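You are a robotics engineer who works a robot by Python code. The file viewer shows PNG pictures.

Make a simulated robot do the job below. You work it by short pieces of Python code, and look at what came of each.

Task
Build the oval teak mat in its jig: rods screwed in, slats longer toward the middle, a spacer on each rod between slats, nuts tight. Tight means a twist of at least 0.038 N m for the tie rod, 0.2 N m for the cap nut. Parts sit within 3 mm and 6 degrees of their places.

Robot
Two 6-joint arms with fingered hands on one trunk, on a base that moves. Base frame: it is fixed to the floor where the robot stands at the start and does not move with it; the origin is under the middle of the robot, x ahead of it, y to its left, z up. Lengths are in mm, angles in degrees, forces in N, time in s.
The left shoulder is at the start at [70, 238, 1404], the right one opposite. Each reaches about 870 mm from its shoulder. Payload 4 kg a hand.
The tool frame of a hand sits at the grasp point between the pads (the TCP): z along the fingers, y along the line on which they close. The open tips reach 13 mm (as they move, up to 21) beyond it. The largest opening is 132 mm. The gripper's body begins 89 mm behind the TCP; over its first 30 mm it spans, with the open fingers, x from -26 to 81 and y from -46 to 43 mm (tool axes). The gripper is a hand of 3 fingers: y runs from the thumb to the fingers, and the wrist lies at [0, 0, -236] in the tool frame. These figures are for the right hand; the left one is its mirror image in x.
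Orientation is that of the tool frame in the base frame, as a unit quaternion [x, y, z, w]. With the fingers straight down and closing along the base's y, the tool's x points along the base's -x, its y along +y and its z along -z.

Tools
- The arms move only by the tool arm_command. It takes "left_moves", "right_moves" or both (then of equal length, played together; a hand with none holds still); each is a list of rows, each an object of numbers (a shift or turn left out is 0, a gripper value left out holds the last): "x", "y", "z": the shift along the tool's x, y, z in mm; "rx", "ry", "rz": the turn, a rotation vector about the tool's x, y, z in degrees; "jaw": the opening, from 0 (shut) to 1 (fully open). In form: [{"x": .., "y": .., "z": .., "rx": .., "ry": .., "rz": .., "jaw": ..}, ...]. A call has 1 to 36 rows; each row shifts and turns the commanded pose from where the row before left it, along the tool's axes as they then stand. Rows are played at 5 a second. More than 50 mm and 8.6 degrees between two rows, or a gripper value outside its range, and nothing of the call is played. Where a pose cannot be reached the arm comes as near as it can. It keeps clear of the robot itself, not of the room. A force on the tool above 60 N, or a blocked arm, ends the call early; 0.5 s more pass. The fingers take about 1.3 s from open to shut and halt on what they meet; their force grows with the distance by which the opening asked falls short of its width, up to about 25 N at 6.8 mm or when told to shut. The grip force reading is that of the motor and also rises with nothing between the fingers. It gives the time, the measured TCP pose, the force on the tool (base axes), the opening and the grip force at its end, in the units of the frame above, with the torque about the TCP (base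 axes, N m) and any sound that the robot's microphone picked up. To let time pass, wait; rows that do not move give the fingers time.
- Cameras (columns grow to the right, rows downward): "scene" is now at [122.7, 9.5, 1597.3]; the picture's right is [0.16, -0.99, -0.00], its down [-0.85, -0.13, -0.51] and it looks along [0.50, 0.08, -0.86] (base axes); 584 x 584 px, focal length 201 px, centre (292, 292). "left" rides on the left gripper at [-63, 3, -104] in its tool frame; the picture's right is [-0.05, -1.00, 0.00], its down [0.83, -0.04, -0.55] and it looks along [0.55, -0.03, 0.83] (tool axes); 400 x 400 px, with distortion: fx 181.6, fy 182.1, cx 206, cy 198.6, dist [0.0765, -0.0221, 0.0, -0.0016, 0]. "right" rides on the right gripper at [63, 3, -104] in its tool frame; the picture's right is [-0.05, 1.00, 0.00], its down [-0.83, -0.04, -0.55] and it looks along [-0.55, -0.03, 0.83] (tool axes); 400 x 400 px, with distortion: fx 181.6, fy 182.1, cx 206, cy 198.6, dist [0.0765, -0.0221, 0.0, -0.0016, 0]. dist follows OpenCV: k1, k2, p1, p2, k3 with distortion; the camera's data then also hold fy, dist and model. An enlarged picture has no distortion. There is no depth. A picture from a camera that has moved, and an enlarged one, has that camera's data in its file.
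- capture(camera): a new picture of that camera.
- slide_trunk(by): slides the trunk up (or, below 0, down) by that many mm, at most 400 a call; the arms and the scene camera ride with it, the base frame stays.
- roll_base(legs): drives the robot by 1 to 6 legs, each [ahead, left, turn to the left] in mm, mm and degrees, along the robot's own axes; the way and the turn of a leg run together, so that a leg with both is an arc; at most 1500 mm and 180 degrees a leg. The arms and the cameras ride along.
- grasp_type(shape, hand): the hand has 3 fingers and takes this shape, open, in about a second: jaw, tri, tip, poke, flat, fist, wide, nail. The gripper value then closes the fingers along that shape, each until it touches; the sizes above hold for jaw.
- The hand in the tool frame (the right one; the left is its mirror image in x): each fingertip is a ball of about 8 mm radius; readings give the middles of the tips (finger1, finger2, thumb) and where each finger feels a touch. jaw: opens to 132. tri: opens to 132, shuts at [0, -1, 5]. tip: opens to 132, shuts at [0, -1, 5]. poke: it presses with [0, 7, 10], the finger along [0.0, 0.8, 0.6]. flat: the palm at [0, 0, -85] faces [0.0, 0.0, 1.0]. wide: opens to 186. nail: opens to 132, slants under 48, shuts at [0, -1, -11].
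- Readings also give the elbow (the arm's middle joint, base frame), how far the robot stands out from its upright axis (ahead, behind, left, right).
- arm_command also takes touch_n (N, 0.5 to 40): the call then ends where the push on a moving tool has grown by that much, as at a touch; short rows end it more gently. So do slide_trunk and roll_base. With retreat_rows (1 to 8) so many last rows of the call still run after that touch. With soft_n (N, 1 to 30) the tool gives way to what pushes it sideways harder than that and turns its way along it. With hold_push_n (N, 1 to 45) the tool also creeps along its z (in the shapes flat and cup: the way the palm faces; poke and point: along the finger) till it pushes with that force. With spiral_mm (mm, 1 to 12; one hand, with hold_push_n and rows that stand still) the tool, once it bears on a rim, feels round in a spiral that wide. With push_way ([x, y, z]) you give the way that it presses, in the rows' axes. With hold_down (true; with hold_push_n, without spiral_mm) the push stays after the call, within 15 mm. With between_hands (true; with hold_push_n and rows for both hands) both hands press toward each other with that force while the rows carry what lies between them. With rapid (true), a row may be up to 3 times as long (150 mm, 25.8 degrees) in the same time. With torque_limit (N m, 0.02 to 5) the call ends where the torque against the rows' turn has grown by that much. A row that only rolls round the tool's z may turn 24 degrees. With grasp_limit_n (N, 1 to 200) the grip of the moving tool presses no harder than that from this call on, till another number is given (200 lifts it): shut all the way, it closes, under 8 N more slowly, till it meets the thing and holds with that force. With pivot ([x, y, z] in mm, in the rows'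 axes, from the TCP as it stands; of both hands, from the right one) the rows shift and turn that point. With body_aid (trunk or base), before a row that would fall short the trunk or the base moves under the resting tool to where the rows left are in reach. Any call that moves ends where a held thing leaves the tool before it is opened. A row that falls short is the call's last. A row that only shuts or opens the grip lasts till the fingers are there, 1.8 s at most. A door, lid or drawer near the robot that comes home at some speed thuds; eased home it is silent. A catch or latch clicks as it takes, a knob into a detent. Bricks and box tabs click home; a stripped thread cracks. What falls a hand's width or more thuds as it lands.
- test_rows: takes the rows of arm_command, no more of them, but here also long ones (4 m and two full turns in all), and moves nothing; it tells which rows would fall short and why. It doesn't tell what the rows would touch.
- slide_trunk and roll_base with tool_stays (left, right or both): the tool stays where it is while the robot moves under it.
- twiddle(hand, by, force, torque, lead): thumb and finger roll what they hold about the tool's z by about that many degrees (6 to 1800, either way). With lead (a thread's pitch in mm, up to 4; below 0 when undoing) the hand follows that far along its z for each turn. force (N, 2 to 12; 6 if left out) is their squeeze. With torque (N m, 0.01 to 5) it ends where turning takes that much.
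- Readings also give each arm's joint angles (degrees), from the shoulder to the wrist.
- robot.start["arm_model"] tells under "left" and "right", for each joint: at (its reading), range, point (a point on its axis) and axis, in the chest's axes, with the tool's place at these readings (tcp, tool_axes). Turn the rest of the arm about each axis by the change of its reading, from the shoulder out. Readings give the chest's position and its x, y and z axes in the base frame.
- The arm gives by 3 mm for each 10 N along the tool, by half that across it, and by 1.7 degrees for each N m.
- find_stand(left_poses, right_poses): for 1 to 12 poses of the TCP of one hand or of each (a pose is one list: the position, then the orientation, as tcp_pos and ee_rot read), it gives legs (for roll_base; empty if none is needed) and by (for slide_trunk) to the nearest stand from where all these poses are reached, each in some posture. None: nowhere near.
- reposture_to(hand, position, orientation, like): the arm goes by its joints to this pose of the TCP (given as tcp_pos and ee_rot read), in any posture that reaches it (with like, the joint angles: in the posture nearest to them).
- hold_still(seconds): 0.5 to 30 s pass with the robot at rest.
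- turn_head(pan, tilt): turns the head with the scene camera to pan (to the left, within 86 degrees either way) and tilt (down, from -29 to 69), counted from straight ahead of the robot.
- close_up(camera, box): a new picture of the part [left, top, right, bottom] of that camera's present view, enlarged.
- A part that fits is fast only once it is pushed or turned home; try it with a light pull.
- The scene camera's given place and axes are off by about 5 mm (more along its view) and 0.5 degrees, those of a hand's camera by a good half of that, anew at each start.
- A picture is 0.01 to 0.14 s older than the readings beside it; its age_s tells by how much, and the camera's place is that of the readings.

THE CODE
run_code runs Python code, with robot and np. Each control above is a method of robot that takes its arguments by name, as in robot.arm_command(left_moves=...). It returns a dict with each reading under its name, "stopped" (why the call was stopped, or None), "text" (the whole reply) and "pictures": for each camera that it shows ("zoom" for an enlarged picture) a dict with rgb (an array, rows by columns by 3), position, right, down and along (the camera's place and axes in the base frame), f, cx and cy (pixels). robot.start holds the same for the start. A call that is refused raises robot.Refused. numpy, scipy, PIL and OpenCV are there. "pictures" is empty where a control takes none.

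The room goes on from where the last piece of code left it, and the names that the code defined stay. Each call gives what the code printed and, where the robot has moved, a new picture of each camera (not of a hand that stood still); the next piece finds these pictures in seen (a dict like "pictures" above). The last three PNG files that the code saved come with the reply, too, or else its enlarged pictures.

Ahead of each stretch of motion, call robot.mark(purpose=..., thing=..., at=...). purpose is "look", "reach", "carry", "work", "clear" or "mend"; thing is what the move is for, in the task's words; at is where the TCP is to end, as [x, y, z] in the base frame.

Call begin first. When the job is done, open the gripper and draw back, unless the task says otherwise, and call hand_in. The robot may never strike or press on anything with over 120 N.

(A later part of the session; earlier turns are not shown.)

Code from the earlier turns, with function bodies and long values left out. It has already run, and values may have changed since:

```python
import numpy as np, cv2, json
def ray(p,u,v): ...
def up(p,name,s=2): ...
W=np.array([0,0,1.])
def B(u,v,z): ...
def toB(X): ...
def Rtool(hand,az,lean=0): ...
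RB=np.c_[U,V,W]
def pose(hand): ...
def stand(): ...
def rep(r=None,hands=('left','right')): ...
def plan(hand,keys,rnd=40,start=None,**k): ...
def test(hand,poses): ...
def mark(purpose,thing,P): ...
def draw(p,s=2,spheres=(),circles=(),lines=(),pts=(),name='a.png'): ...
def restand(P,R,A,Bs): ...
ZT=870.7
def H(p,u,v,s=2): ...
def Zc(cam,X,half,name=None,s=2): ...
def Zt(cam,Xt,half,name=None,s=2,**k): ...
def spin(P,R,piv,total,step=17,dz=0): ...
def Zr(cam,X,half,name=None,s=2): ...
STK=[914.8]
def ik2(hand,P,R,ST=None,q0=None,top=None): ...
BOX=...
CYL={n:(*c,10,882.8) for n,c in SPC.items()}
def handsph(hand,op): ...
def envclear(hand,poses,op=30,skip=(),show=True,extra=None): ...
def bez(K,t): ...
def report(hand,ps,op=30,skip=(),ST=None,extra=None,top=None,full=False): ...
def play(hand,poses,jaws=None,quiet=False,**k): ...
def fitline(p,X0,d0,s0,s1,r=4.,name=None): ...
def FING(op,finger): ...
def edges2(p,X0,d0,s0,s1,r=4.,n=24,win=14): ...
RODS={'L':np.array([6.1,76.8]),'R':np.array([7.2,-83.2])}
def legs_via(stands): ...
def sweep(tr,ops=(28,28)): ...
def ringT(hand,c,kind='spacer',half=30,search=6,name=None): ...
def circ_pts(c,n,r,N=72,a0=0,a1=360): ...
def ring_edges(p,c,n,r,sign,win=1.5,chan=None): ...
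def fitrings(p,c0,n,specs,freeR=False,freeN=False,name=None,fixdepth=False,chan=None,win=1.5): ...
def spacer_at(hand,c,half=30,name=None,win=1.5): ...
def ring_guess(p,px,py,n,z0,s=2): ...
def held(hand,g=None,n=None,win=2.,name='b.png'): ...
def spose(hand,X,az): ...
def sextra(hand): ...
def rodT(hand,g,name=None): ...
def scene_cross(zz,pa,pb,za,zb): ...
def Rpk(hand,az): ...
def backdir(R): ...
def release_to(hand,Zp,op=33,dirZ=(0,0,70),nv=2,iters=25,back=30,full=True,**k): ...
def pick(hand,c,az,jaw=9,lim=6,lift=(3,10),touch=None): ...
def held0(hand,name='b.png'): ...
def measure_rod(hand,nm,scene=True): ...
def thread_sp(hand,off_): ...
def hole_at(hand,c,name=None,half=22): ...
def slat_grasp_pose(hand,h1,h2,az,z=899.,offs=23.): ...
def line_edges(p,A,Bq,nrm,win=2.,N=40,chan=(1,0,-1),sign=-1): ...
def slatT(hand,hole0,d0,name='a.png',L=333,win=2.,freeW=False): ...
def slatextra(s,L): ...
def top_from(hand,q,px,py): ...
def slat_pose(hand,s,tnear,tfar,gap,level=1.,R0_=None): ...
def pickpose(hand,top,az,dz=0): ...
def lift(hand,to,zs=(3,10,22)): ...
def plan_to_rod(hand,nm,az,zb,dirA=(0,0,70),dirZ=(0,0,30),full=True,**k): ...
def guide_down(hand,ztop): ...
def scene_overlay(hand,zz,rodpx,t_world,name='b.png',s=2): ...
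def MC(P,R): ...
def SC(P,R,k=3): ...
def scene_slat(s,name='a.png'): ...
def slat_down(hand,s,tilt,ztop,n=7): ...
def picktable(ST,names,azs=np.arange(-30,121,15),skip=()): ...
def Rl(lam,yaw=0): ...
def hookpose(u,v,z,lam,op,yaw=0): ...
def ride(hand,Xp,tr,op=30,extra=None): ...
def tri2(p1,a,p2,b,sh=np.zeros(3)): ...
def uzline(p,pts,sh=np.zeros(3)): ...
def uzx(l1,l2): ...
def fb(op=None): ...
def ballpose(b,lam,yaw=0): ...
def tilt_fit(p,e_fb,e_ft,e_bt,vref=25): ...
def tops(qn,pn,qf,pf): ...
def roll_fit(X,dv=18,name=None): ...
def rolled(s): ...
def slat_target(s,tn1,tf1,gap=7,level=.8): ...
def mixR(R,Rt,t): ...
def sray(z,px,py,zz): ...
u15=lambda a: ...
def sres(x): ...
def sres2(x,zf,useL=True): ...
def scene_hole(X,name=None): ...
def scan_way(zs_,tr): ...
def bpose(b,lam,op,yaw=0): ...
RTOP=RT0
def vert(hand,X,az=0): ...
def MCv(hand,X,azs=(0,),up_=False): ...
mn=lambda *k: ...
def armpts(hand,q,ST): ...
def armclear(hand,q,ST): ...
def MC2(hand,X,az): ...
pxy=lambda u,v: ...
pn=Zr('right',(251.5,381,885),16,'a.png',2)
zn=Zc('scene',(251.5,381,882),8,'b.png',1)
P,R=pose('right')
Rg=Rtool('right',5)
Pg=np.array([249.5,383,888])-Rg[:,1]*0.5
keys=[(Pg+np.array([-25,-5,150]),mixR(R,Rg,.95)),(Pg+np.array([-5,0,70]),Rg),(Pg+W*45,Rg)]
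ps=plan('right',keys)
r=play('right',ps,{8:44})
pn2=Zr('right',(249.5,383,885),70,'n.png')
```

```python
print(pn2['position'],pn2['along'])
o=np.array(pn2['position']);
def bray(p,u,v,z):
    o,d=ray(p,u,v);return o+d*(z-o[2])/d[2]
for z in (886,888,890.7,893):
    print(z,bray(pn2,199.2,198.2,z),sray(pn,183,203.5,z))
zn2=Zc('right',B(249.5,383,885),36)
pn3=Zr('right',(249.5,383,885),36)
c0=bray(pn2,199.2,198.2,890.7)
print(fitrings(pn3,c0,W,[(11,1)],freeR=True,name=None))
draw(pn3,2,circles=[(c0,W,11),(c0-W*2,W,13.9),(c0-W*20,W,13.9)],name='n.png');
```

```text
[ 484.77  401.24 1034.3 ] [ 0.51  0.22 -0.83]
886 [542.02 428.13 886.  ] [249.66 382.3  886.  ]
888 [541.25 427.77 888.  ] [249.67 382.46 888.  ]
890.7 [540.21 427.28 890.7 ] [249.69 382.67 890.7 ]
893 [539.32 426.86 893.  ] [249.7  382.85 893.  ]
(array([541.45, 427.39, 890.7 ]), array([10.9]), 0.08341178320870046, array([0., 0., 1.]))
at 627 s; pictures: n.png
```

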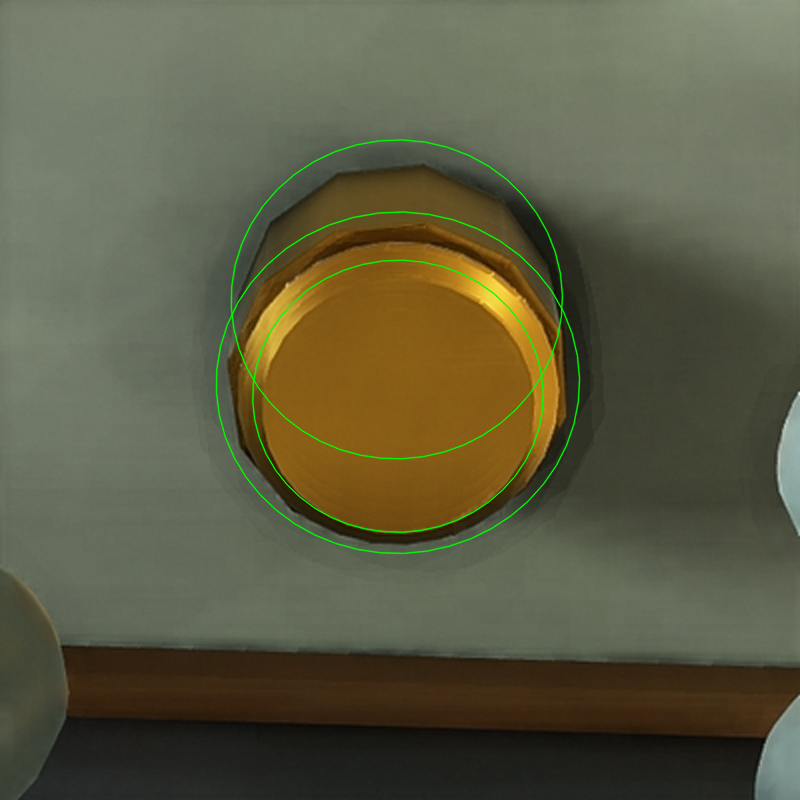

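```python
up(pn3,'n.png',3)
for px in [(273,222),(336,174),(424,166),(504,199)]:
    print(toB(bray(pn3,(px[0]+.5)/2-.5,(px[1]+.5)/2-.5,ZT)))
for z in (886.7,888.7):
  print(z,[toB(bray(pn3,(px[0]+.5)/2-.5,(px[1]+.5)/2-.5,z)).round(1) for px in [(229,361),(566,417),(378,224),(402,544)]])
for z in (886.7,888.7,890.7):
  print(z,[toB(bray(pn3,(px[0]+.5)/2-.5,(px[1]+.5)/2-.5,z)).round(1) for px in [(263,400),(535,400),(399,275),(399,531)]])
```

```text
[240.56 371.8  870.7 ]
[236.39 376.84 870.7 ]
[235.44 383.92 870.7 ]
[237.84 390.58 870.7 ]
886.7 [array([246.3, 369.2, 886.7]), array([249.7, 395.6, 886.7]), array([235.1, 380.2, 886.7]), array([261.4, 383.3, 886.7])]
888.7 [array([245.4, 369.4, 888.7]), array([248.9, 395.4, 888.7]), array([234.4, 380.2, 888.7]), array([260.3, 383.3, 888.7])]
886.7 [array([249.4, 371.9, 886.7]), array([248.4, 393.1, 886.7]), array([238.9, 382. , 886.7]), array([260.2, 383. , 886.7])]
888.7 [array([248.5, 372. , 888.7]), array([247.6, 392.9, 888.7]), array([238.2, 381.9, 888.7]), array([259.2, 383. , 888.7])]
890.7 [array([247.6, 372.1, 890.7]), array([246.7, 392.7, 890.7]), array([237.4, 381.9, 890.7]), array([258.2, 382.9, 890.7])]
at 627 s; pictures: n.png
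```

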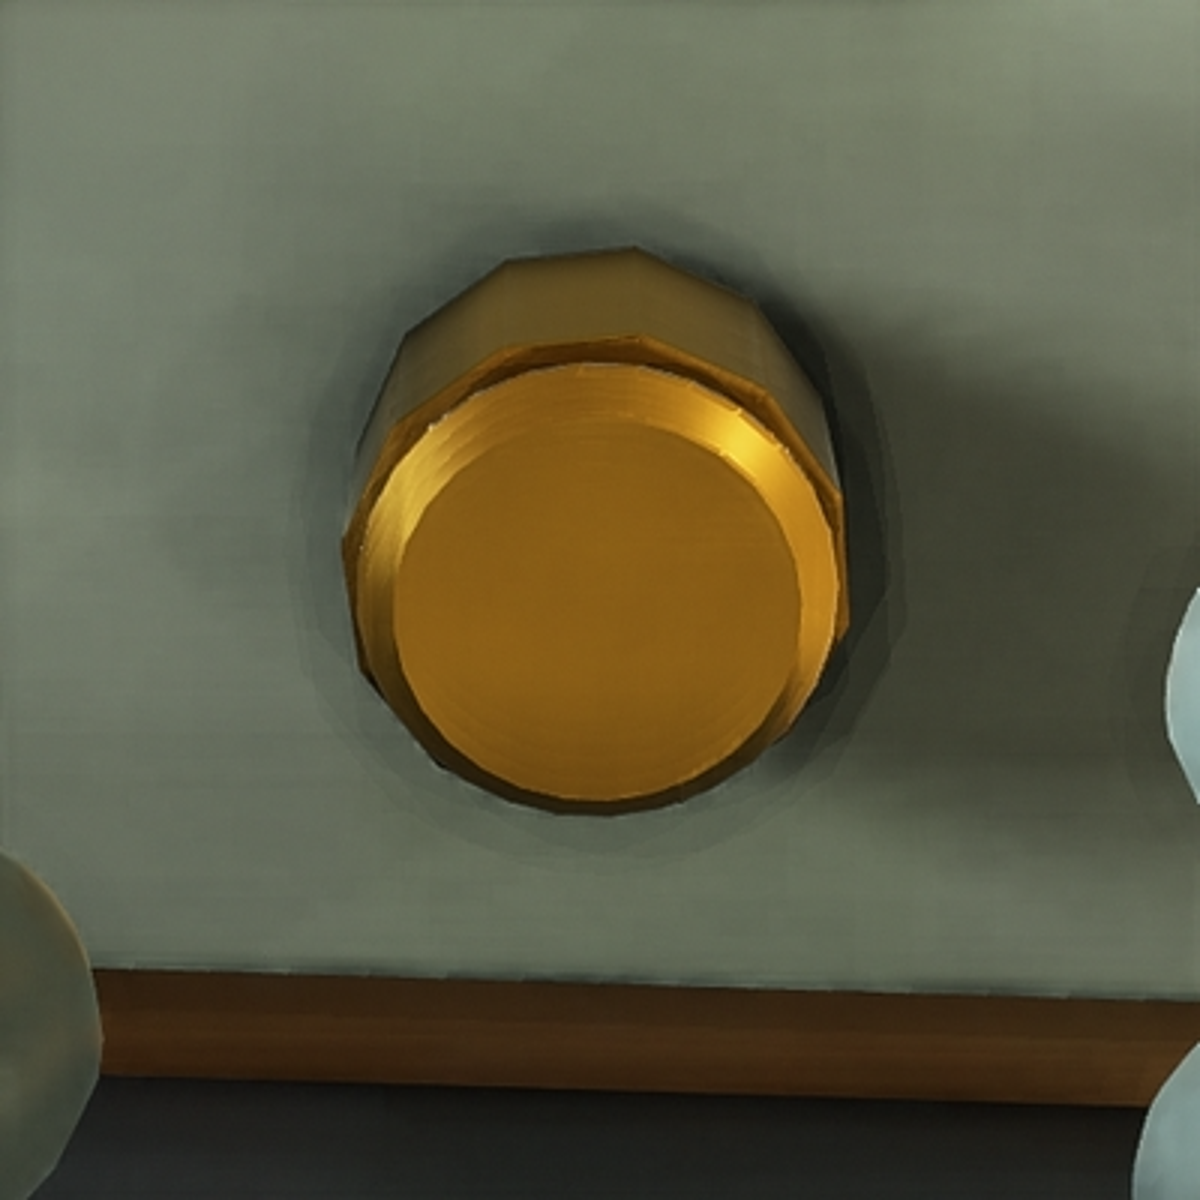

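```python
N1=np.array([248.8,382.3,ZT]);CYL['n1']=(248.8,382.3,13.5,889)
Rg=Rtool('right',8);Pg=np.array([248.8,382.3,887.0])-Rg[:,1]*1.5
ps=plan('right',[(Pg+W*18,Rg),(Pg,Rg)],rnd=8,v=14)
envclear('right',ps,op=44,skip=('n1',))
mark('reach','cap nut',Pg)
r=play('right',ps,{0:42},touch_n=4)
print(np.array([toB(x) for x in r['right_fingertips']]) if not isinstance(r['right_fingertips'],dict) else {k:toB(x) for k,x in r['right_fingertips'].items()})
pn4=Zr('right',(248.8,382.3,882),70,'n.png')
```

```text
clear [('wall', (19.2, 9, 4)), ('strip', (21.2, 35, 4)), ('n2', (211.8, 0, 4)), ('A1', (229.7, 1, 3))]
stopped: None | t 629.0
right joints allow a turn about the tool's z of: [250.0, -90.0] stops so far: 1
right P [249.64 381.98 887.8 ] z [-0.  0. -1.] x [-0.99 -0.14  0.  ] F [-0.13  0.48  0.2 ] M [ 0.01 -0.01  0.01] open 41.6 grip 0.0 q [20.7, 30.8, 0.0, 46.4, 30.3, -72.4, -76.5]
stand [-447.21  444.44   43.01 1491.6 ]
[[-391.52  206.73    6.7 ]
 [-412.72  216.45    4.6 ]
 [-423.92  157.2     4.5 ]]
at 629 s; pictures: scene, right, n.png
```

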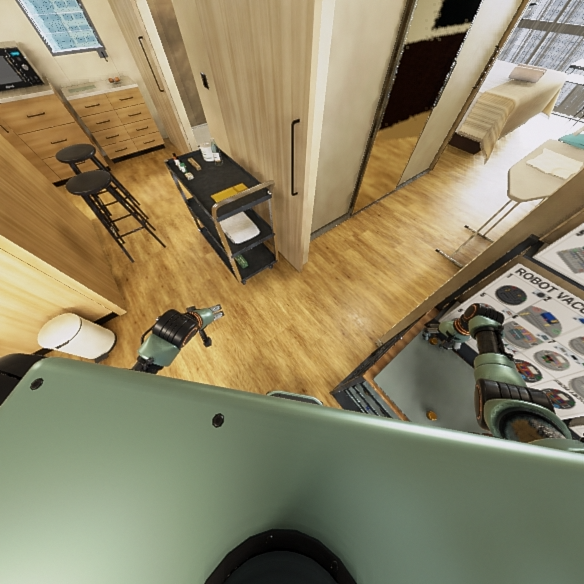

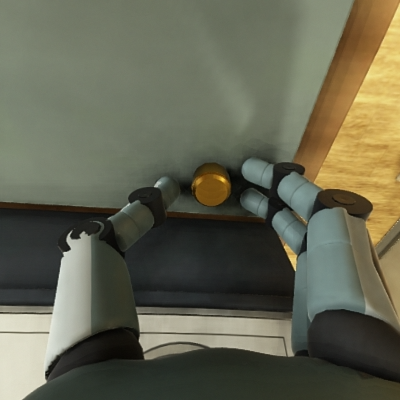

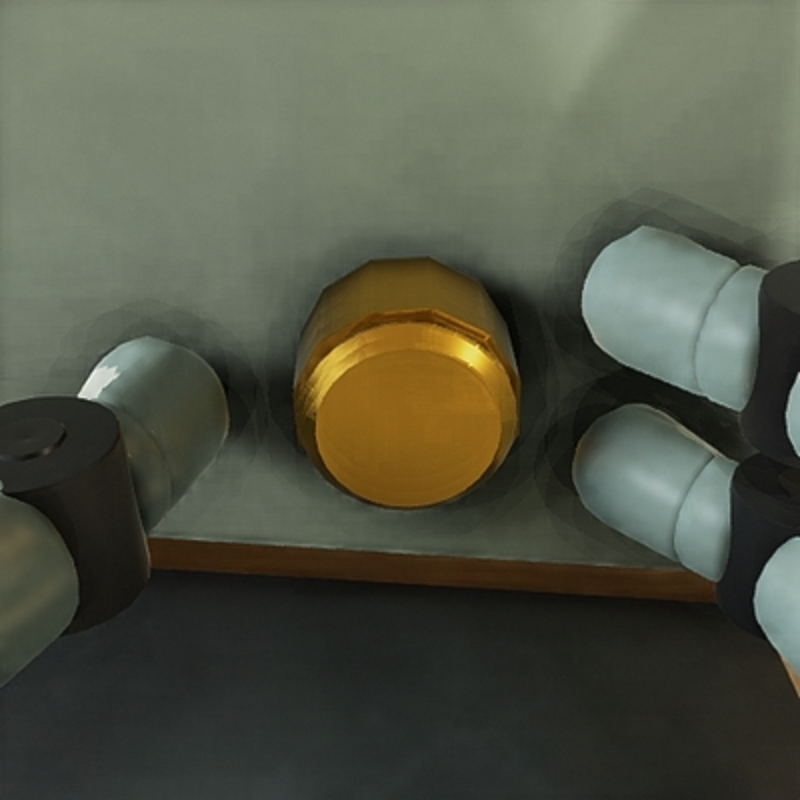

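```python
r=robot.arm_command(right_moves=[{'z':1.2,'jaw':34/132},{'jaw':0}],grasp_limit_n=14);rep(r,('right',))
print(r['right_fingertips'],{k:v for k,v in r.items() if 'touch' in k})
pn4=Zt('right',np.array([0,2,4.]),50,'n.png')
```

```text
stopped: None | t 630.5
right joints allow a turn about the tool's z of: [250.0, -90.0] stops so far: 1
right P [250.43 380.7  887.2 ] z [-0.  0. -1.] x [-0.99 -0.14  0.  ] F [ 0.45  0.04 -0.5 ] M [ 0.02 -0.02 -0.01] open 19.7 grip 7.8 q [20.7, 30.8, 0.0, 46.2, 30.3, -72.2, -76.6]
stand [-447.21  444.44   43.01 1491.6 ]
[[12.4, 20.1, 5.0], [-11.2, 16.3, 6.0], [0.2, -20.0, 4.6]] {'right_touch': [None, [-6.6, 9.9, 6.8], [0.8, -11.5, 3.3]]}
at 630 s; pictures: scene, right, n.png
```

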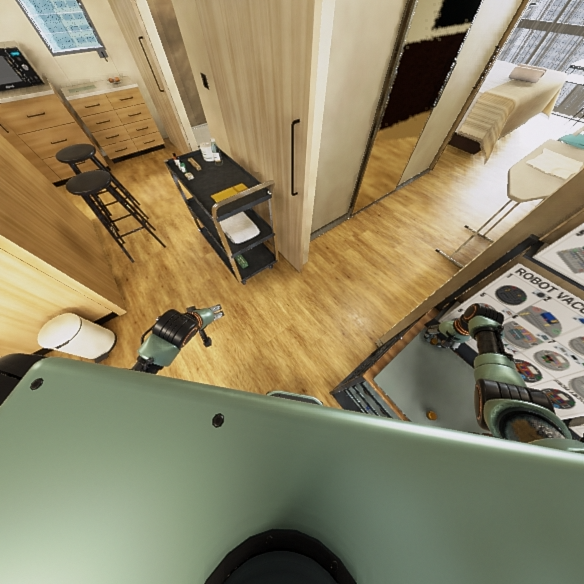

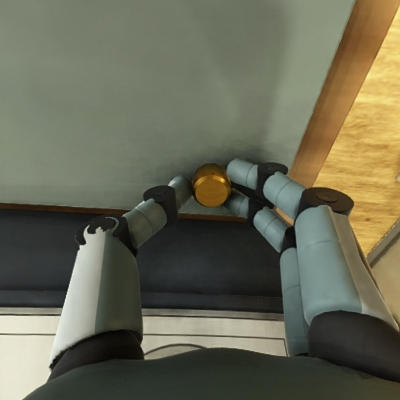

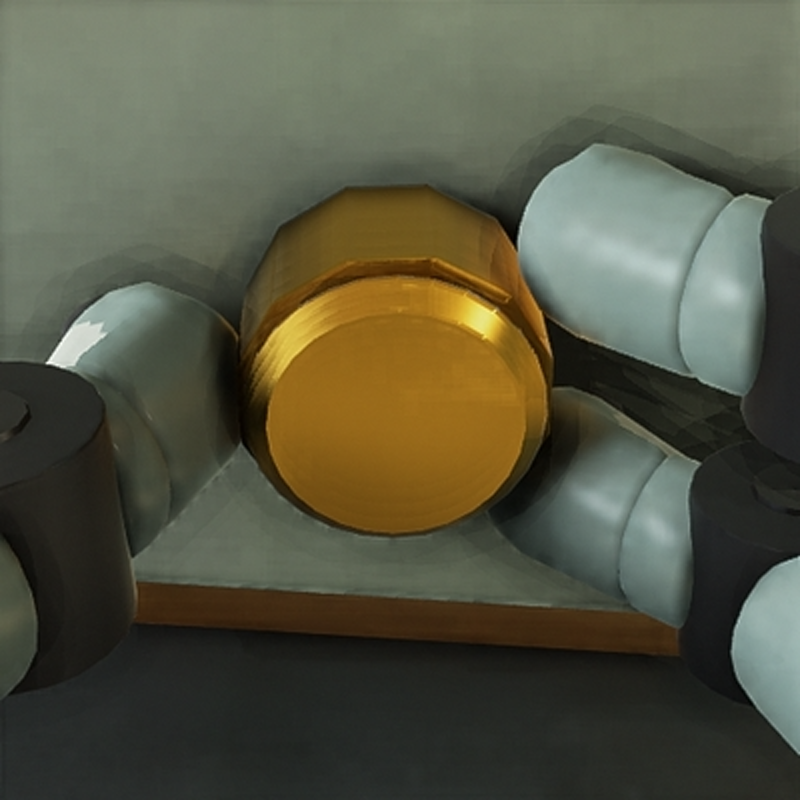

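```python
r=robot.arm_command(right_moves=[{'jaw':0}],grasp_limit_n=22);rep(r,('right',))
print(r['right_fingertips'],{k:v for k,v in r.items() if 'touch' in k})
pn4=Zt('right',np.array([0,2,4.]),50,'n.png')
```

```text
stopped: None | t 631.6
right joints allow a turn about the tool's z of: [250.0, -90.0] stops so far: 1
right P [250.35 380.52 886.8 ] z [-0.  0. -1.] x [-0.99 -0.14  0.  ] F [ 0.32 -0.56 -0.1 ] M [-0.03  0.01  0.  ] open 18.4 grip 15.2 q [20.7, 30.8, 0.0, 46.1, 30.3, -72.2, -76.6]
stand [-447.21  444.44   43.01 1491.6 ]
[[12.3, 15.5, 5.1], [-12.3, 15.8, 5.6], [0.1, -15.9, 3.1]] {'right_touch': [[6.5, 12.7, 4.6], [-8.5, 9.2, 5.0], [0.9, -11.1, 3.9]]}
at 632 s; pictures: scene, n.png
```

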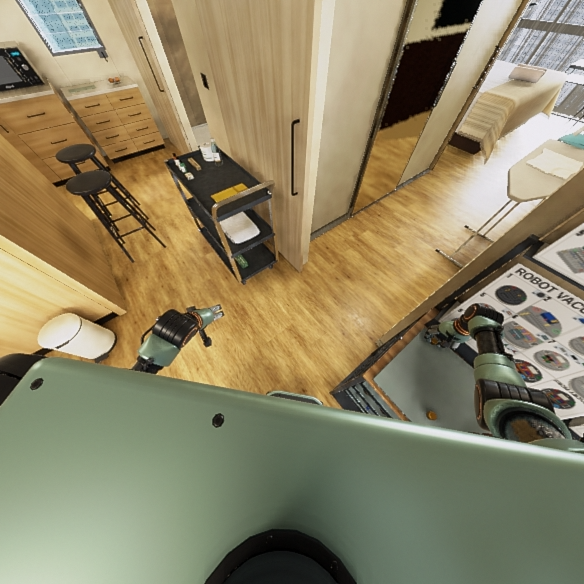

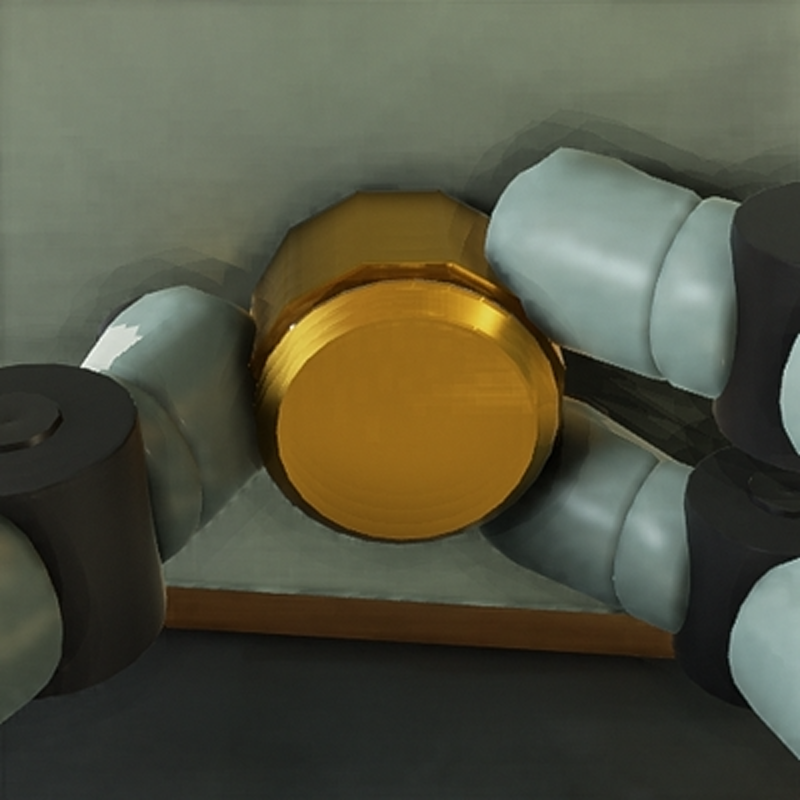

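```python
def tray(p,px,py,z,s=2):
    o,d=ray(p,(px+.5)/s-.5,(py+.5)/s-.5);return o+d*(z-o[2])/d[2]
def nut_in_hand(p,z=-1.9,c0=(0,2),r=10.55,name='n.png',**k):
    c,rs,e,nn=fitrings(p,np.r_[c0,z],np.array([0,0,1.]),[(r,1)],name=None,**k)
    draw(p,2,circles=[(c,nn,rs[0]),(c+np.array([0,0,3]),nn,13.5),(c+np.array([0,0,18]),nn,13.5)],name=name);return c,rs,e,nn
print([tray(pn4,*a,-1.9).round(2) for a in [(277,428),(538,432),(407,319),(407,539)]])
print([tray(pn4,*a,16.1).round(2) for a in [(290,228),(358,192),(438,192)]])
print([tray(pn4,*a,1.1).round(2) for a in [(362,265),(447,264)]])
c=np.mean([tray(pn4,*a,-1.9) for a in [(277,428),(538,432),(407,319),(407,539)]],0)
print(nut_in_hand(pn4,c0=c[:2],freeR=True,win=.8))
```

```text
[array([ 1.09, -8.29, -1.9 ]), array([-0.27, 12.89, -1.9 ]), array([10.55,  2.52, -1.9 ]), array([-10.59,   1.96,  -1.9 ])]
[array([10.5 , -7.23, 16.1 ]), array([13.59, -1.11, 16.1 ]), array([13.27,  5.81, 16.1 ])]
[array([13.86, -0.81,  1.1 ]), array([13.64,  5.81,  1.1 ])]
(array([-0.2 ,  2.48, -1.9 ]), array([10.95]), 0.044204020526851906, array([0., 0., 1.]))
at 632 s; pictures: n.png
```

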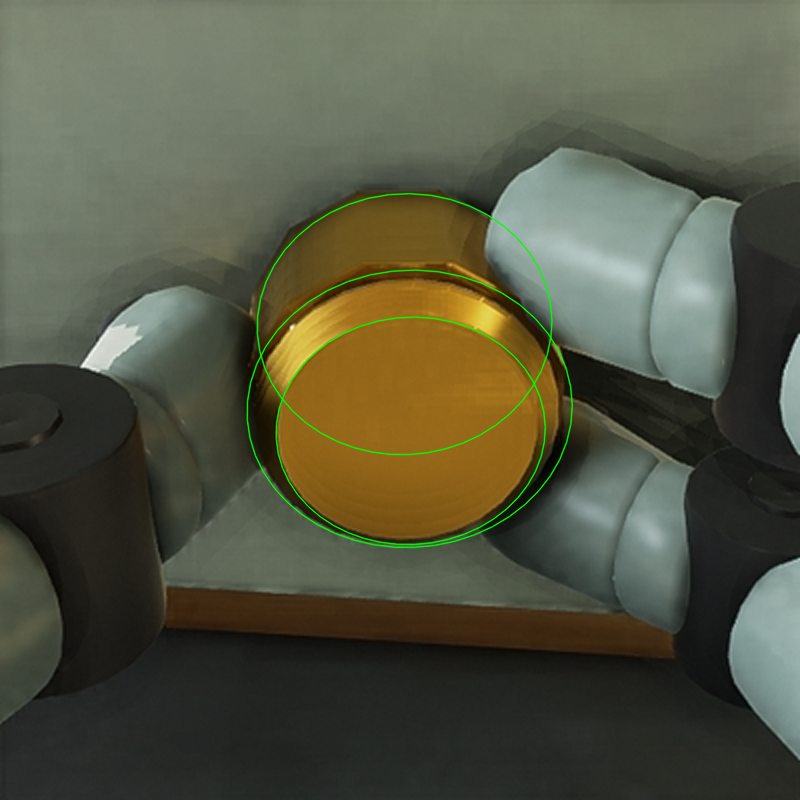

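```python
NUT=np.array([0.1,2.3,16.1])
nutx=(np.array([[0,2,6.]]),np.array([16.]))
S0=stand()
for ST in ([-420,650,-2,S0[3]],[-465,620,2,S0[3]],[-430,620,0,S0[3]],[-440,580,6,S0[3]],[-400,560,15,S0[3]]):
    print(ST)
    for z in (1189,1205,1225):
        q,m,cl=ik2('right',np.array([*RODS['R'],z]),Rtool('right',0),ST,q0=[10,70,0,100,70,-100,0]);print('  ',z,q.round(),round(m,1),round(cl))
print(robot.start['arm_model']['right'])
```

```text
[-420, 650, -2, np.float64(1491.6)]
   1189 [  47.   56.    0.   40.   35. -100. -132.] 10.7 108
   1205 [  49.   56.    0.   41.   34. -102. -132.] 11.3 108
   1225 [  51.   57.    0.   42.   33. -105. -132.] 10.2 108
[-465, 620, 2, np.float64(1491.6)]
   1189 [  46.   57.    0.   41.   36. -100. -128.] 11.6 153
   1205 [  47.   57.    0.   42.   36. -103. -128.] 11.4 153
   1225 [  49.   58.    0.   43.   35. -105. -128.] 10.0 153
[-430, 620, 0, np.float64(1491.6)]
   1189 [  35.   60.    0.   52.   46. -102. -123.] 9.9 125
   1205 [  37.   61.    0.   53.   46. -104. -123.] 9.6 125
   1225 [  39.   61.    0.   54.   45. -106. -123.] 8.6 125
[-440, 580, 6, np.float64(1491.6)]
   1189 [  -2.   83.    0.   67.   85.  -85. -107.] -1.7 115
   1205 [  -8.   89.    0.   67.   92.  -82. -107.] -4.6 115
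   1225 [  -6.   90.    0.   68.   92.  -85. -106.] -99.0 115
[-400, 560, 15, np.float64(1491.6)]
   1189 [-23.  90.   0.  82.  93. -67. -83.] -99.0 51
   1205 [-18.  90.   0.  83.  92. -72. -83.] -99.0 51
   1225 [-11.  90.   0.  83.  91. -79. -82.] -99.0 51
{'at': [-16.78, 145.96, 0.0, 126.29, -48.89, 45.29, 117.75], 'range': [[-66.0, 170.0], [-23.0, 147.0], [0.0, 0.0], [2.0, 144.0], [-164.0, 164.0], [-115.0, 115.0], [-172.0, 172.0]], 'point': [[66.2, -166.7, 0.8], [66.2, -236.5, 0.8], [89.0, -290.2, 77.2], [170.8, -415.7, 246.9], [257.3, -395.8, 190.3], [392.9, -324.9, 39.9], [393.2, -324.9, -15.1]], 'axis': [[0.0, -1.0, 0.0009], [-0.9582, 0.0002, 0.2861], [0.0, 0.0, 0.0], [0.1601, 0.8291, 0.5357], [0.6321, 0.3307, -0.7008], [-0.466, 0.8848, -0.0027], [0.0046, -0.0006, -1.0]], 'slides': [False, False, False, False, False, False, False], 'tcp': [394.0, -325.0, -196.4], 'tool_axes': [[-1.0, -0.0003, -0.0046], [-0.0003, 1.0, -0.0006], [0.0046, -0.0006, -1.0]]}
at 632 s; pictures: none, as the robot has not moved
```

```python
P,R=pose('right');SR=np.array([-420,650,-2,S0[3]])
for X in ([250,330,1230],[280,300,1230],[300,280,1230],[230,290,1230],[200,250,1230]):
    q,m,cl=ik2('right',np.array(X,float),Rtool('right',90),q0=[10,70,0,100,70,-100,-120]);print(X,q.round(),round(m,1),round(cl),restand(np.array(X,float),Rtool('right',90),S0,SR)[0].round())
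L,tr=legs_via([SR[:3]]);print(L);print(tr.round())
```

```text
[250, 330, 1230] [  13.   72.    0.   92.   72. -104. -135.] 4.2 70 [  -8.   76. 1230.]
[280, 300, 1230] [  17.   70.    0.   83.   69. -104. -144.] 4.8 70 [  -8.   34. 1230.]
[300, 280, 1230] [  21.   68.    0.   77.   64. -106. -150.] 5.8 70 [  -8.    5. 1230.]
[230, 290, 1230] [  -5.   90.    0.   97.   89.  -85. -130.] -99.0 70 [ -50.   62. 1230.]
[200, 250, 1230] [  -5.   90.    0.  104.   89.  -85. -123.] -99.0 70 [-100.   55. 1230.]
[[100.04545755743659, 187.79603510004594, -45.01093497808842]]
[[-453.  470.   37.]
 [-456.  497.   32.]
 [-456.  523.   26.]
 [-454.  550.   21.]
 [-449.  576.   15.]
 [-442.  602.    9.]
 [-432.  626.    4.]
 [-420.  650.   -2.]]
at 632 s; pictures: none, as the robot has not moved
```

```python
Xi=(np.array([295,285,1232.]),Rtool('right',72))
print(ik2('right',*Xi,q0=[10,70,0,100,70,-100,-120]))
keys=[(P+W*60,R),(P+np.array([-8,-12,170]),mixR(R,Xi[1],.25)),Xi]
ps=plan('right',keys,rnd=60)
report('right',ps,op=20,skip=('n1',),extra=nutx,full=True);envclear('right',ps,op=20,skip=('n1',));test('right',ps)
del CYL['n1']
p_,r_=ride('right',Xi,tr,20,nutx);print(p_,r_.round(2))
sweep(tr)
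```

```text
(array([  20.15,   68.98,    0.  ,   78.34,   65.5 , -105.63, -130.29]), np.float64(5.508911435755181), np.float64(70.28839156724095))
[[ 250  381  907   20   32   51   31  -76  -75   17   52   15]
 [ 250  380  948   16   35   62   34  -83  -72   22   38   23]
 [ 247  376  989   13   39   71   38  -88  -73   20   33   41]
 [ 245  371 1029   12   44   78   43  -93  -76   18   38   57]
 [ 248  361 1067   11   49   82   48  -96  -81   15   54   65]
 [ 254  350 1096   11   54   83   53  -97  -87   13   70   67]
 [ 262  337 1123   12   58   83   57  -98  -95   11   70   64]
 [ 270  324 1150   13   61   83   60  -99 -102    9   70   62]
 [ 278  312 1176   14   65   82   63 -101 -111    8   70   60]
 [ 286  299 1203   16   67   81   65 -103 -120    6   70   59]
 [ 292  289 1223   19   69   79   66 -105 -127    6   70   58]
 [ 295  285 1232   20   69   78   65 -106 -130    6   70   58]]
12 rows; margin 5.5 (row 11), arm 33, hand 15 (row 0), jump 11 end q [  20.   69.    0.   78.   65. -106. -130.]
  clear [('strip', (21.2, 20, 0)), ('wall', (21.2, 21, 1)), ('n2', (222.1, 0, 0)), ('D1', (223.2, 1, 3))]
every row is in reach
right fingertips at the last pose, as now bent (base frame): [[605.0, 341.0, 1227.0], [604.0, 365.0, 1227.0], [637.0, 356.0, 1229.0]]
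[[ 270  239 1232    6   76   83]
 [ 241  196 1232    6   81  112]
 [ 208  155 1232    6   88  146]
 [ 171  119 1232    6   94  132]
 [ 130   86 1232    6  101   97]
 [  87   57 1232    6  108   61]
 [  40   32 1232    6  115   42]
 [  -8   12 1232    6  108   37]]
[  -8.04   12.36 1232.  ] [[-0.89 -0.45  0.  ]
 [-0.45  0.89  0.  ]
 [ 0.    0.   -1.  ]]
left [[-322.0, 974.0], [-230.0, 992.0], [-136.0, 991.0], [-44.0, 973.0]]
  clear [('wall', (326.2, 11, 7)), ('strip', (564.6, 23, 7)), ('n2', (683.7, 26, 7)), ('D1', (722.7, 26, 7))]
right [[216.0, 298.0], [166.0, 224.0], [102.0, 161.0], [28.0, 111.0]]
  clear [('B1', (-33.6, 8, 7)), ('C1', (-28.4, 8, 7)), ('A1', (-28.2, 4, 7)), ('D1', (-22.1, 6, 7))]
base u range -765.0 -141.0 min u beside -765.0
at 632 s; pictures: scene
```

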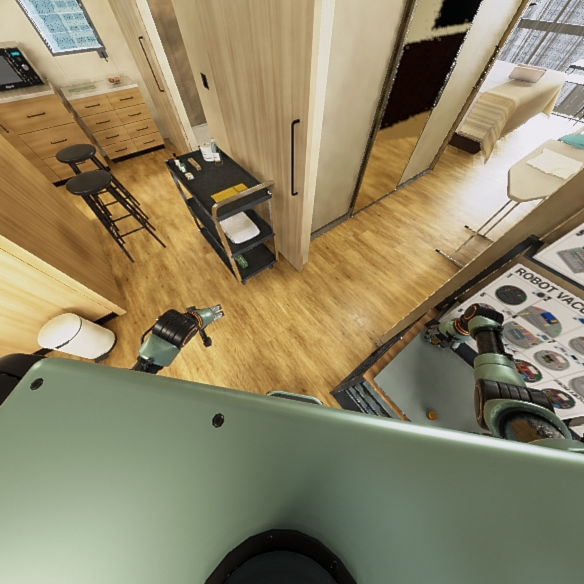

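```python
mark('carry','cap nut',(RODS['R'][0],RODS['R'][1],1205))
r=play('right',ps)
print(r['right_fingertips'],r.get('right_touch'))
pn5=Zt('right',np.array([0,2,4.]),50,'n.png')
```

```text
stopped: None | t 634.4
right joints allow a turn about the tool's z of: [300.0, -40.0] stops so far: 1
right P [ 295.57  285.59 1231.9 ] z [ 0. -0. -1.] x [-0.31 -0.95  0.  ] F [-0.89  0.46 -0.6 ] M [ 0.01 -0.06 -0.03] open 17.7 grip 21.3 q [19.1, 70.2, 0.0, 78.8, 66.9, -105.0, -130.0]
stand [-447.21  444.44   43.01 1491.8 ]
[[12.3, 15.5, 5.1], [-12.3, 15.8, 5.6], [0.1, -15.9, 3.1]] [[8.1, 12.3, 4.8], [-7.6, 10.6, 5.5], [-0.1, -11.1, 2.6]]
at 634 s; pictures: scene, right, n.png
```

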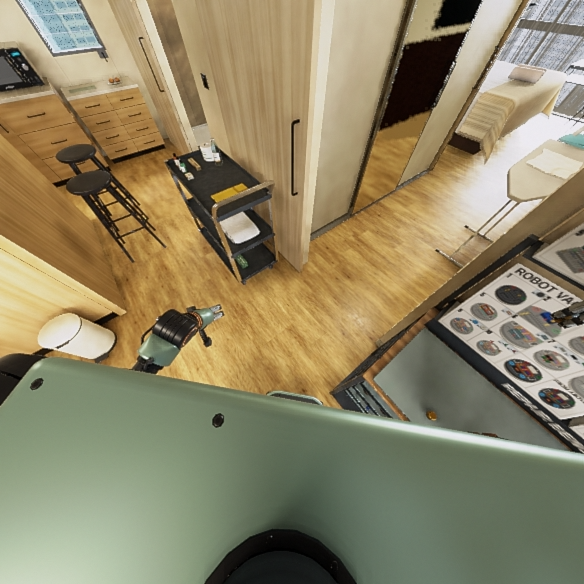

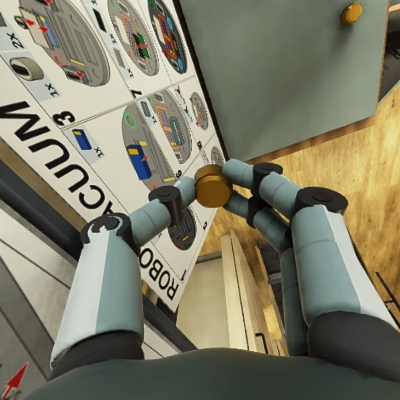

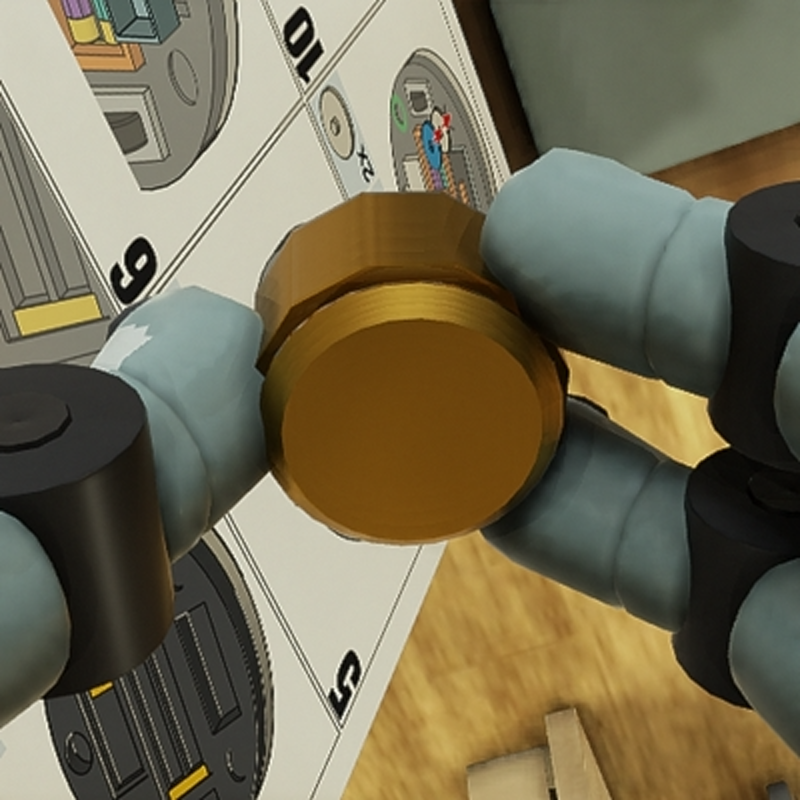

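```python
L,tr=legs_via([SR[:3]])
r=robot.roll_base(legs=L);rep(r)
print(r['right_fingertips'],r.get('right_touch'))
```

```text
stopped: None | t 637.5
stops so far: 1
left P [ -48.88  976.5  1049.5 ] z [ 0.51  0.16 -0.84] x [0.7  0.49 0.52] F [ 0.11 -0.26 -0.7 ] M [ 0.02 -0.02  0.01] open 32.2 grip 0.1 q [-33.0, 27.5, 0.0, 134.1, 3.1, -71.6, -35.6]
right P [  -3.99   16.76 1232.1 ] z [-0. -0. -1.] x [-0.89 -0.46  0.  ] F [-0.33 -0.84 -0.1 ] M [-0.01 -0.02  0.01] open 17.7 grip 15.5 q [19.2, 70.2, 0.0, 78.8, 66.8, -105.0, -129.9]
stand [-423.79  653.49   -1.29 1491.2 ]
[[12.3, 15.5, 5.1], [-12.3, 15.8, 5.6], [0.0, -16.8, 4.1]] [[7.7, 11.4, 4.8], [-7.5, 9.5, 5.1], [0.6, -10.6, 4.7]]
at 638 s; pictures: scene, right, left
```

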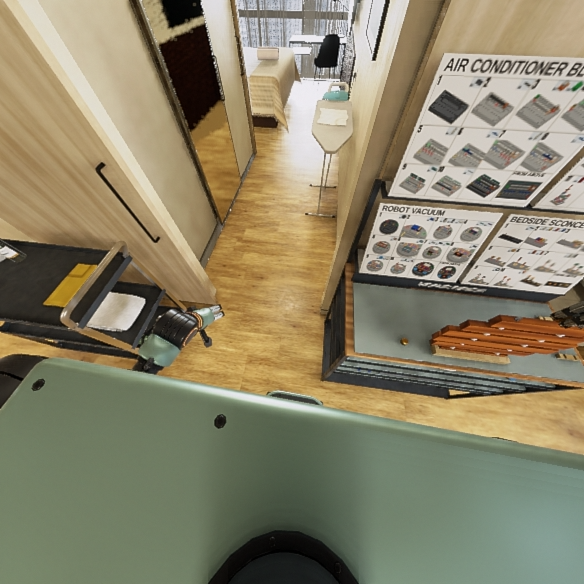

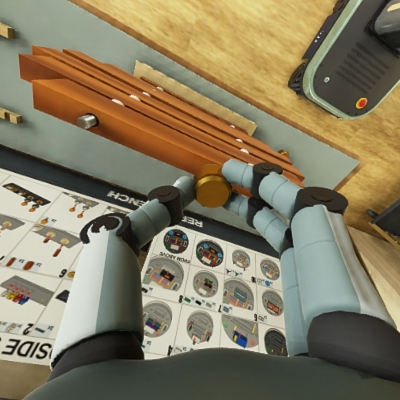

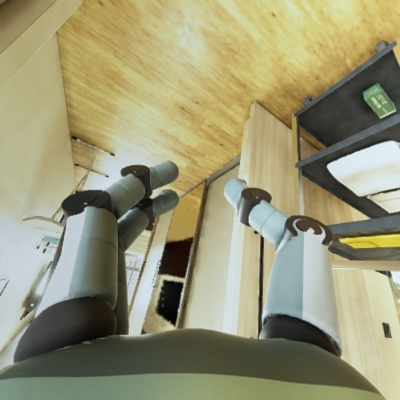

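```python
pa=Zr('right',(*RODS['R'],1182),30,'n.png')
```

```text
at 638 s; pictures: n.png
```

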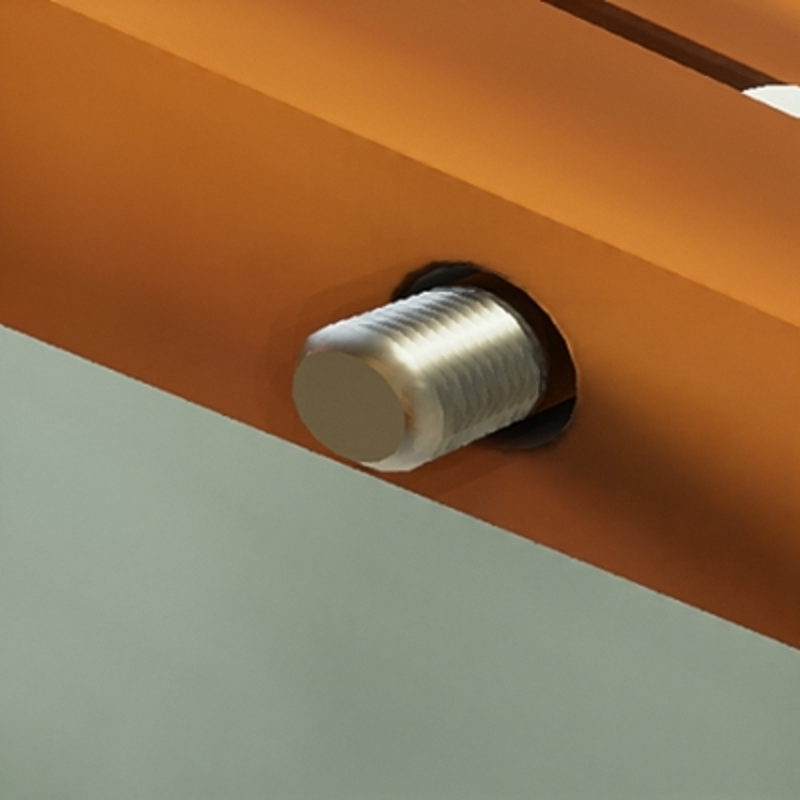

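```python
Tr=sray(pa,(348+.5)/2-.5,(406+.5)/2-.5,RTOP);print(Tr, sray(pa,(487+.5)/2-.5,(355+.5)/2-.5,STK[0]))
rayA=(toB(ray(pa,173.75,202.75)[0]),RB.T@ray(pa,173.75,202.75)[1])
P,R=pose('right')
Rs=Rtool('right',33)
print(ik2('right',np.array([*Tr[:2],1215]),Rs))
Ph=np.r_[Tr[:2],1218]-Rs@np.array([16,2.3,0])
ps=plan('right',[(Ph+np.array([0,30,10]),Rs),(Ph,Rs)],rnd=25,v=30)
report('right',ps,op=20,extra=nutx,full=True);test('right',ps)
Ps=np.r_[Tr[:2],1204]-Rs@np.array([0,2,0])
test('right',ps+[(Ps,Rs)]+spin(Ps,Rs,np.array([0,2,0.]),325))
```

```text
[   6.09  -82.5  1188.2 ] [   6.21  -82.3  1173.3 ]
(array([  50.07,   57.19,    0.  ,   39.89,   33.62, -103.  , -165.72]), np.float64(6.277459982157666), np.float64(114.35619397722292))
[[   1    4 1231   25   66   73   60 -108 -136    7  114   36]
 [  11  -21 1230   34   61   63   50 -109 -147    6  114   34]
 [  20  -47 1227   44   57   52   40 -108 -157    7  114   31]
 [  21  -67 1221   50   56   43   33 -105 -163    9  114   16]
 [  21  -76 1218   54   55   37   30 -103 -166    6  114   10]]
5 rows; margin 6.0 (row 4), arm 114, hand 10 (row 4), jump 11 end q [  54.   55.    0.   37.   30. -103. -166.]
every row is in reach
right fingertips at the last pose, as now bent (base frame): [[479.0, -82.0, 1212.0], [493.0, -63.0, 1212.0], [513.0, -92.0, 1213.0]]
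every row is in reach
right fingertips at the last pose, as now bent (base frame): [[474.0, -105.0, 1198.0], [475.0, -81.0, 1198.0], [507.0, -93.0, 1199.0]]
at 638 s; pictures: scene
```

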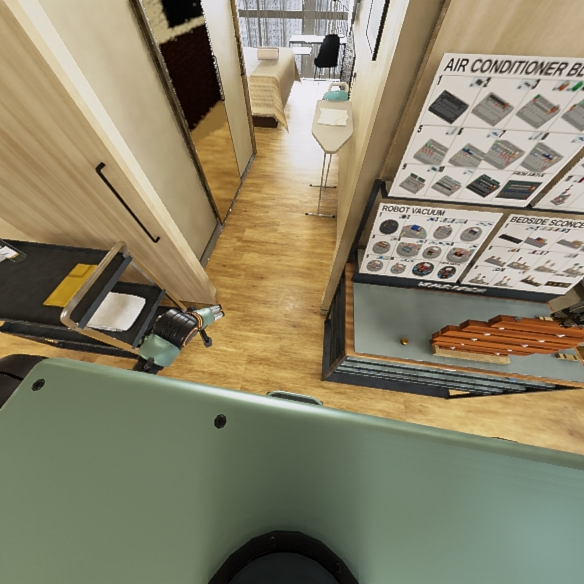

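```python
Rs=Rtool('right',31)
Ph=np.r_[Tr[:2],1216]-Rs@np.array([14,2.3,0])
ps=plan('right',[(Ph+np.array([0,30,12]),Rs),(Ph,Rs)],rnd=25,v=30)
r=play('right',ps)
P,R=pose('right');g=R.T@(Tr-P);print(g)
qb=Zt('right',np.array([7,2,16.]),45,'n.png')
```

```text
stopped: None | t 639.5
right joints allow a turn about the tool's z of: [330.0, -10.0] stops so far: 1
right P [  20.45  -77.65 1214.5 ] z [ 0.  0. -1.] x [-0.86 -0.51  0.  ] F [ 0.34 -0.78 -0.3 ] M [-0.01  0.    0.  ] open 17.6 grip 15.4 q [51.5, 55.8, 0.0, 40.0, 32.0, -103.5, -162.9]
stand [-423.76  653.58   -1.29 1492.2 ]
[14.82  3.18 26.3 ]
at 639 s; pictures: scene, right, n.png
```

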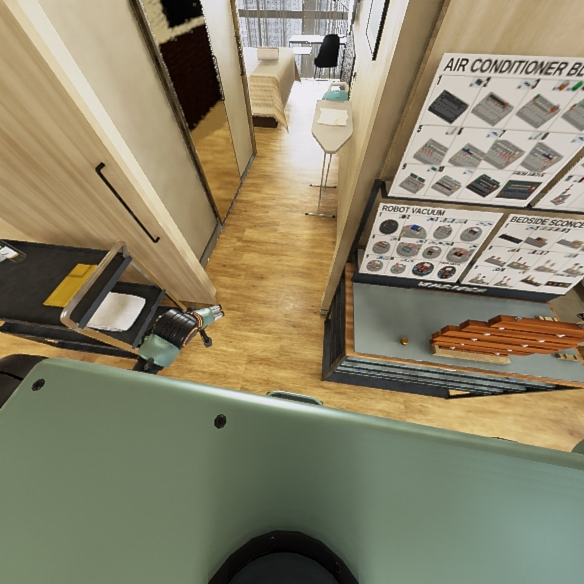

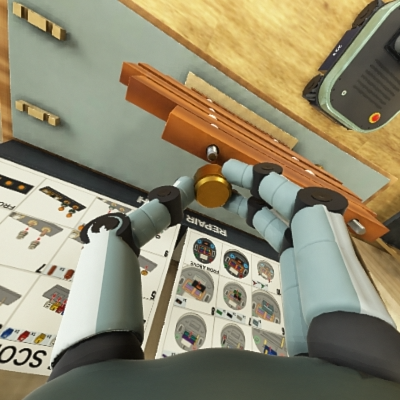

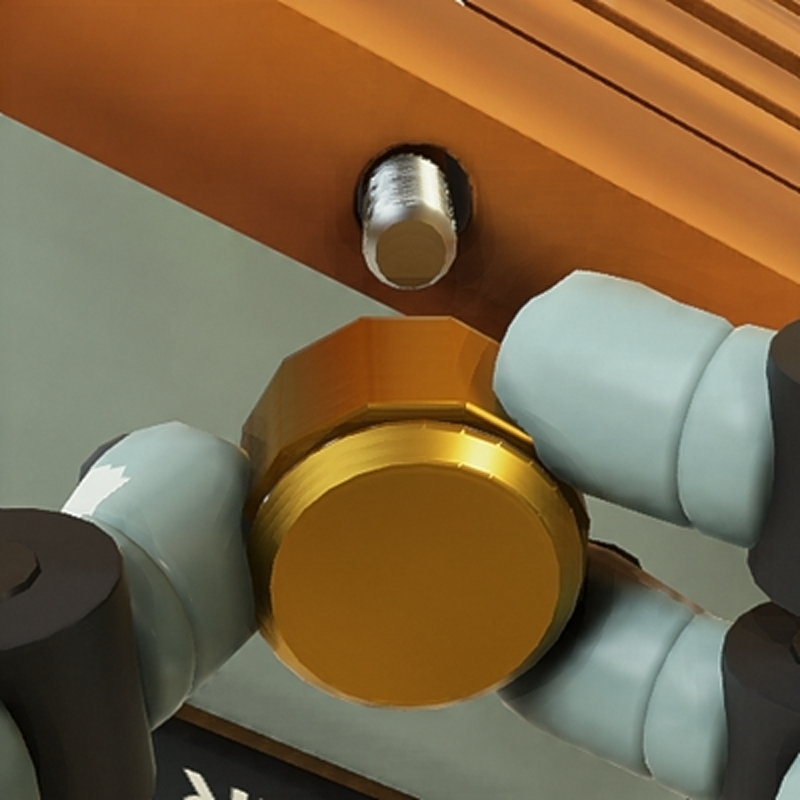

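```python
P,R=pose('right')
t=top_from('right',qb,411,252);print('rod',t,R.T@(t-P))
o,d=ray(*H(qb,411,252));o=P+R@o;d=R@d
s=np.linalg.lstsq(np.c_[d,-rayA[1]],rayA[0]-o,rcond=None)[0];print('tri',o+d*s[0],rayA[0]+rayA[1]*s[1])
top=np.array([tray(qb,*a,-1.9) for a in [(272,583),(559,588),(416,464),(416,705)]]);print(top.round(2),top.mean(0))
bv=np.array([tray(qb,*a,16.1) for a in [(285,357),(362,317),(450,317)]]);print(bv.round(2),(bv[1]+bv[2])/2)
# rod shaft axis
t1,t2,t3,dd=rodT('right',R.T@(t-P),'a.png');print(t1,t2,t3,dd)
```

```text
rod [   6.11  -82.67 1188.2 ] [14.88  3.03 26.3 ]
tri [   6.19  -82.62 1187.96] [   6.2   -82.61 1187.96]
[[  0.84  -8.29  -1.9 ]
 [ -0.56  12.69  -1.9 ]
 [ 10.16   2.49  -1.9 ]
 [-10.73   1.94  -1.9 ]] [-0.08  2.21 -1.9 ]
[[10.57 -7.33 16.1 ]
 [13.66 -1.09 16.1 ]
 [13.34  5.75 16.1 ]] [13.5   2.33 16.1 ]
[ 0.78  3.57 59.74] [-2.13  3.77 67.22] [ 2.55  4.16 55.24] [-0.15  0.01  0.99]
at 639 s; pictures: a.png
```

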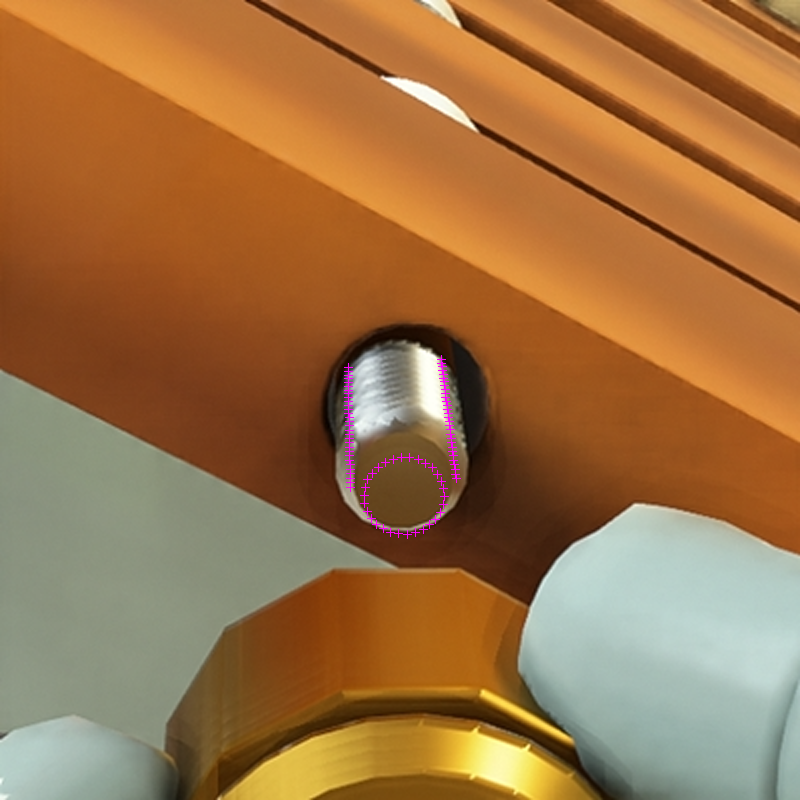

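```python
RODS['R']=(6.15,-82.65)
rows=[{'x':6,'y':.3,'z':1},{'x':6,'y':.3,'z':2},{'x':2.65,'y':.13,'z':2.5},{'z':1.5}]
r=robot.arm_command(right_moves=rows);rep(r,('right',))
P,R=pose('right');print('nut',P+R@np.array([.2,2.3,16.1]))
qc=Zt('right',np.array([7,2,16.]),45,'n.png')
zs=Zc('scene',B(*RODS['R'],1190),14,'s.png',1) if False else None
```

```text
stopped: None | t 640.6
right joints allow a turn about the tool's z of: [330.0, -10.0] stops so far: 1
right P [   7.78  -84.88 1207.6 ] z [ 0.  0. -1.] x [-0.86 -0.51  0.  ] F [-0.06  0.13  0.  ] M [ 0.   -0.02  0.01] open 17.6 grip 15.5 q [48.0, 57.8, 0.0, 41.5, 35.6, -102.9, -162.8]
stand [-423.76  653.58   -1.29 1492.2 ]
nut [   6.43  -83.01 1191.5 ]
at 641 s; pictures: scene, right, n.png
```

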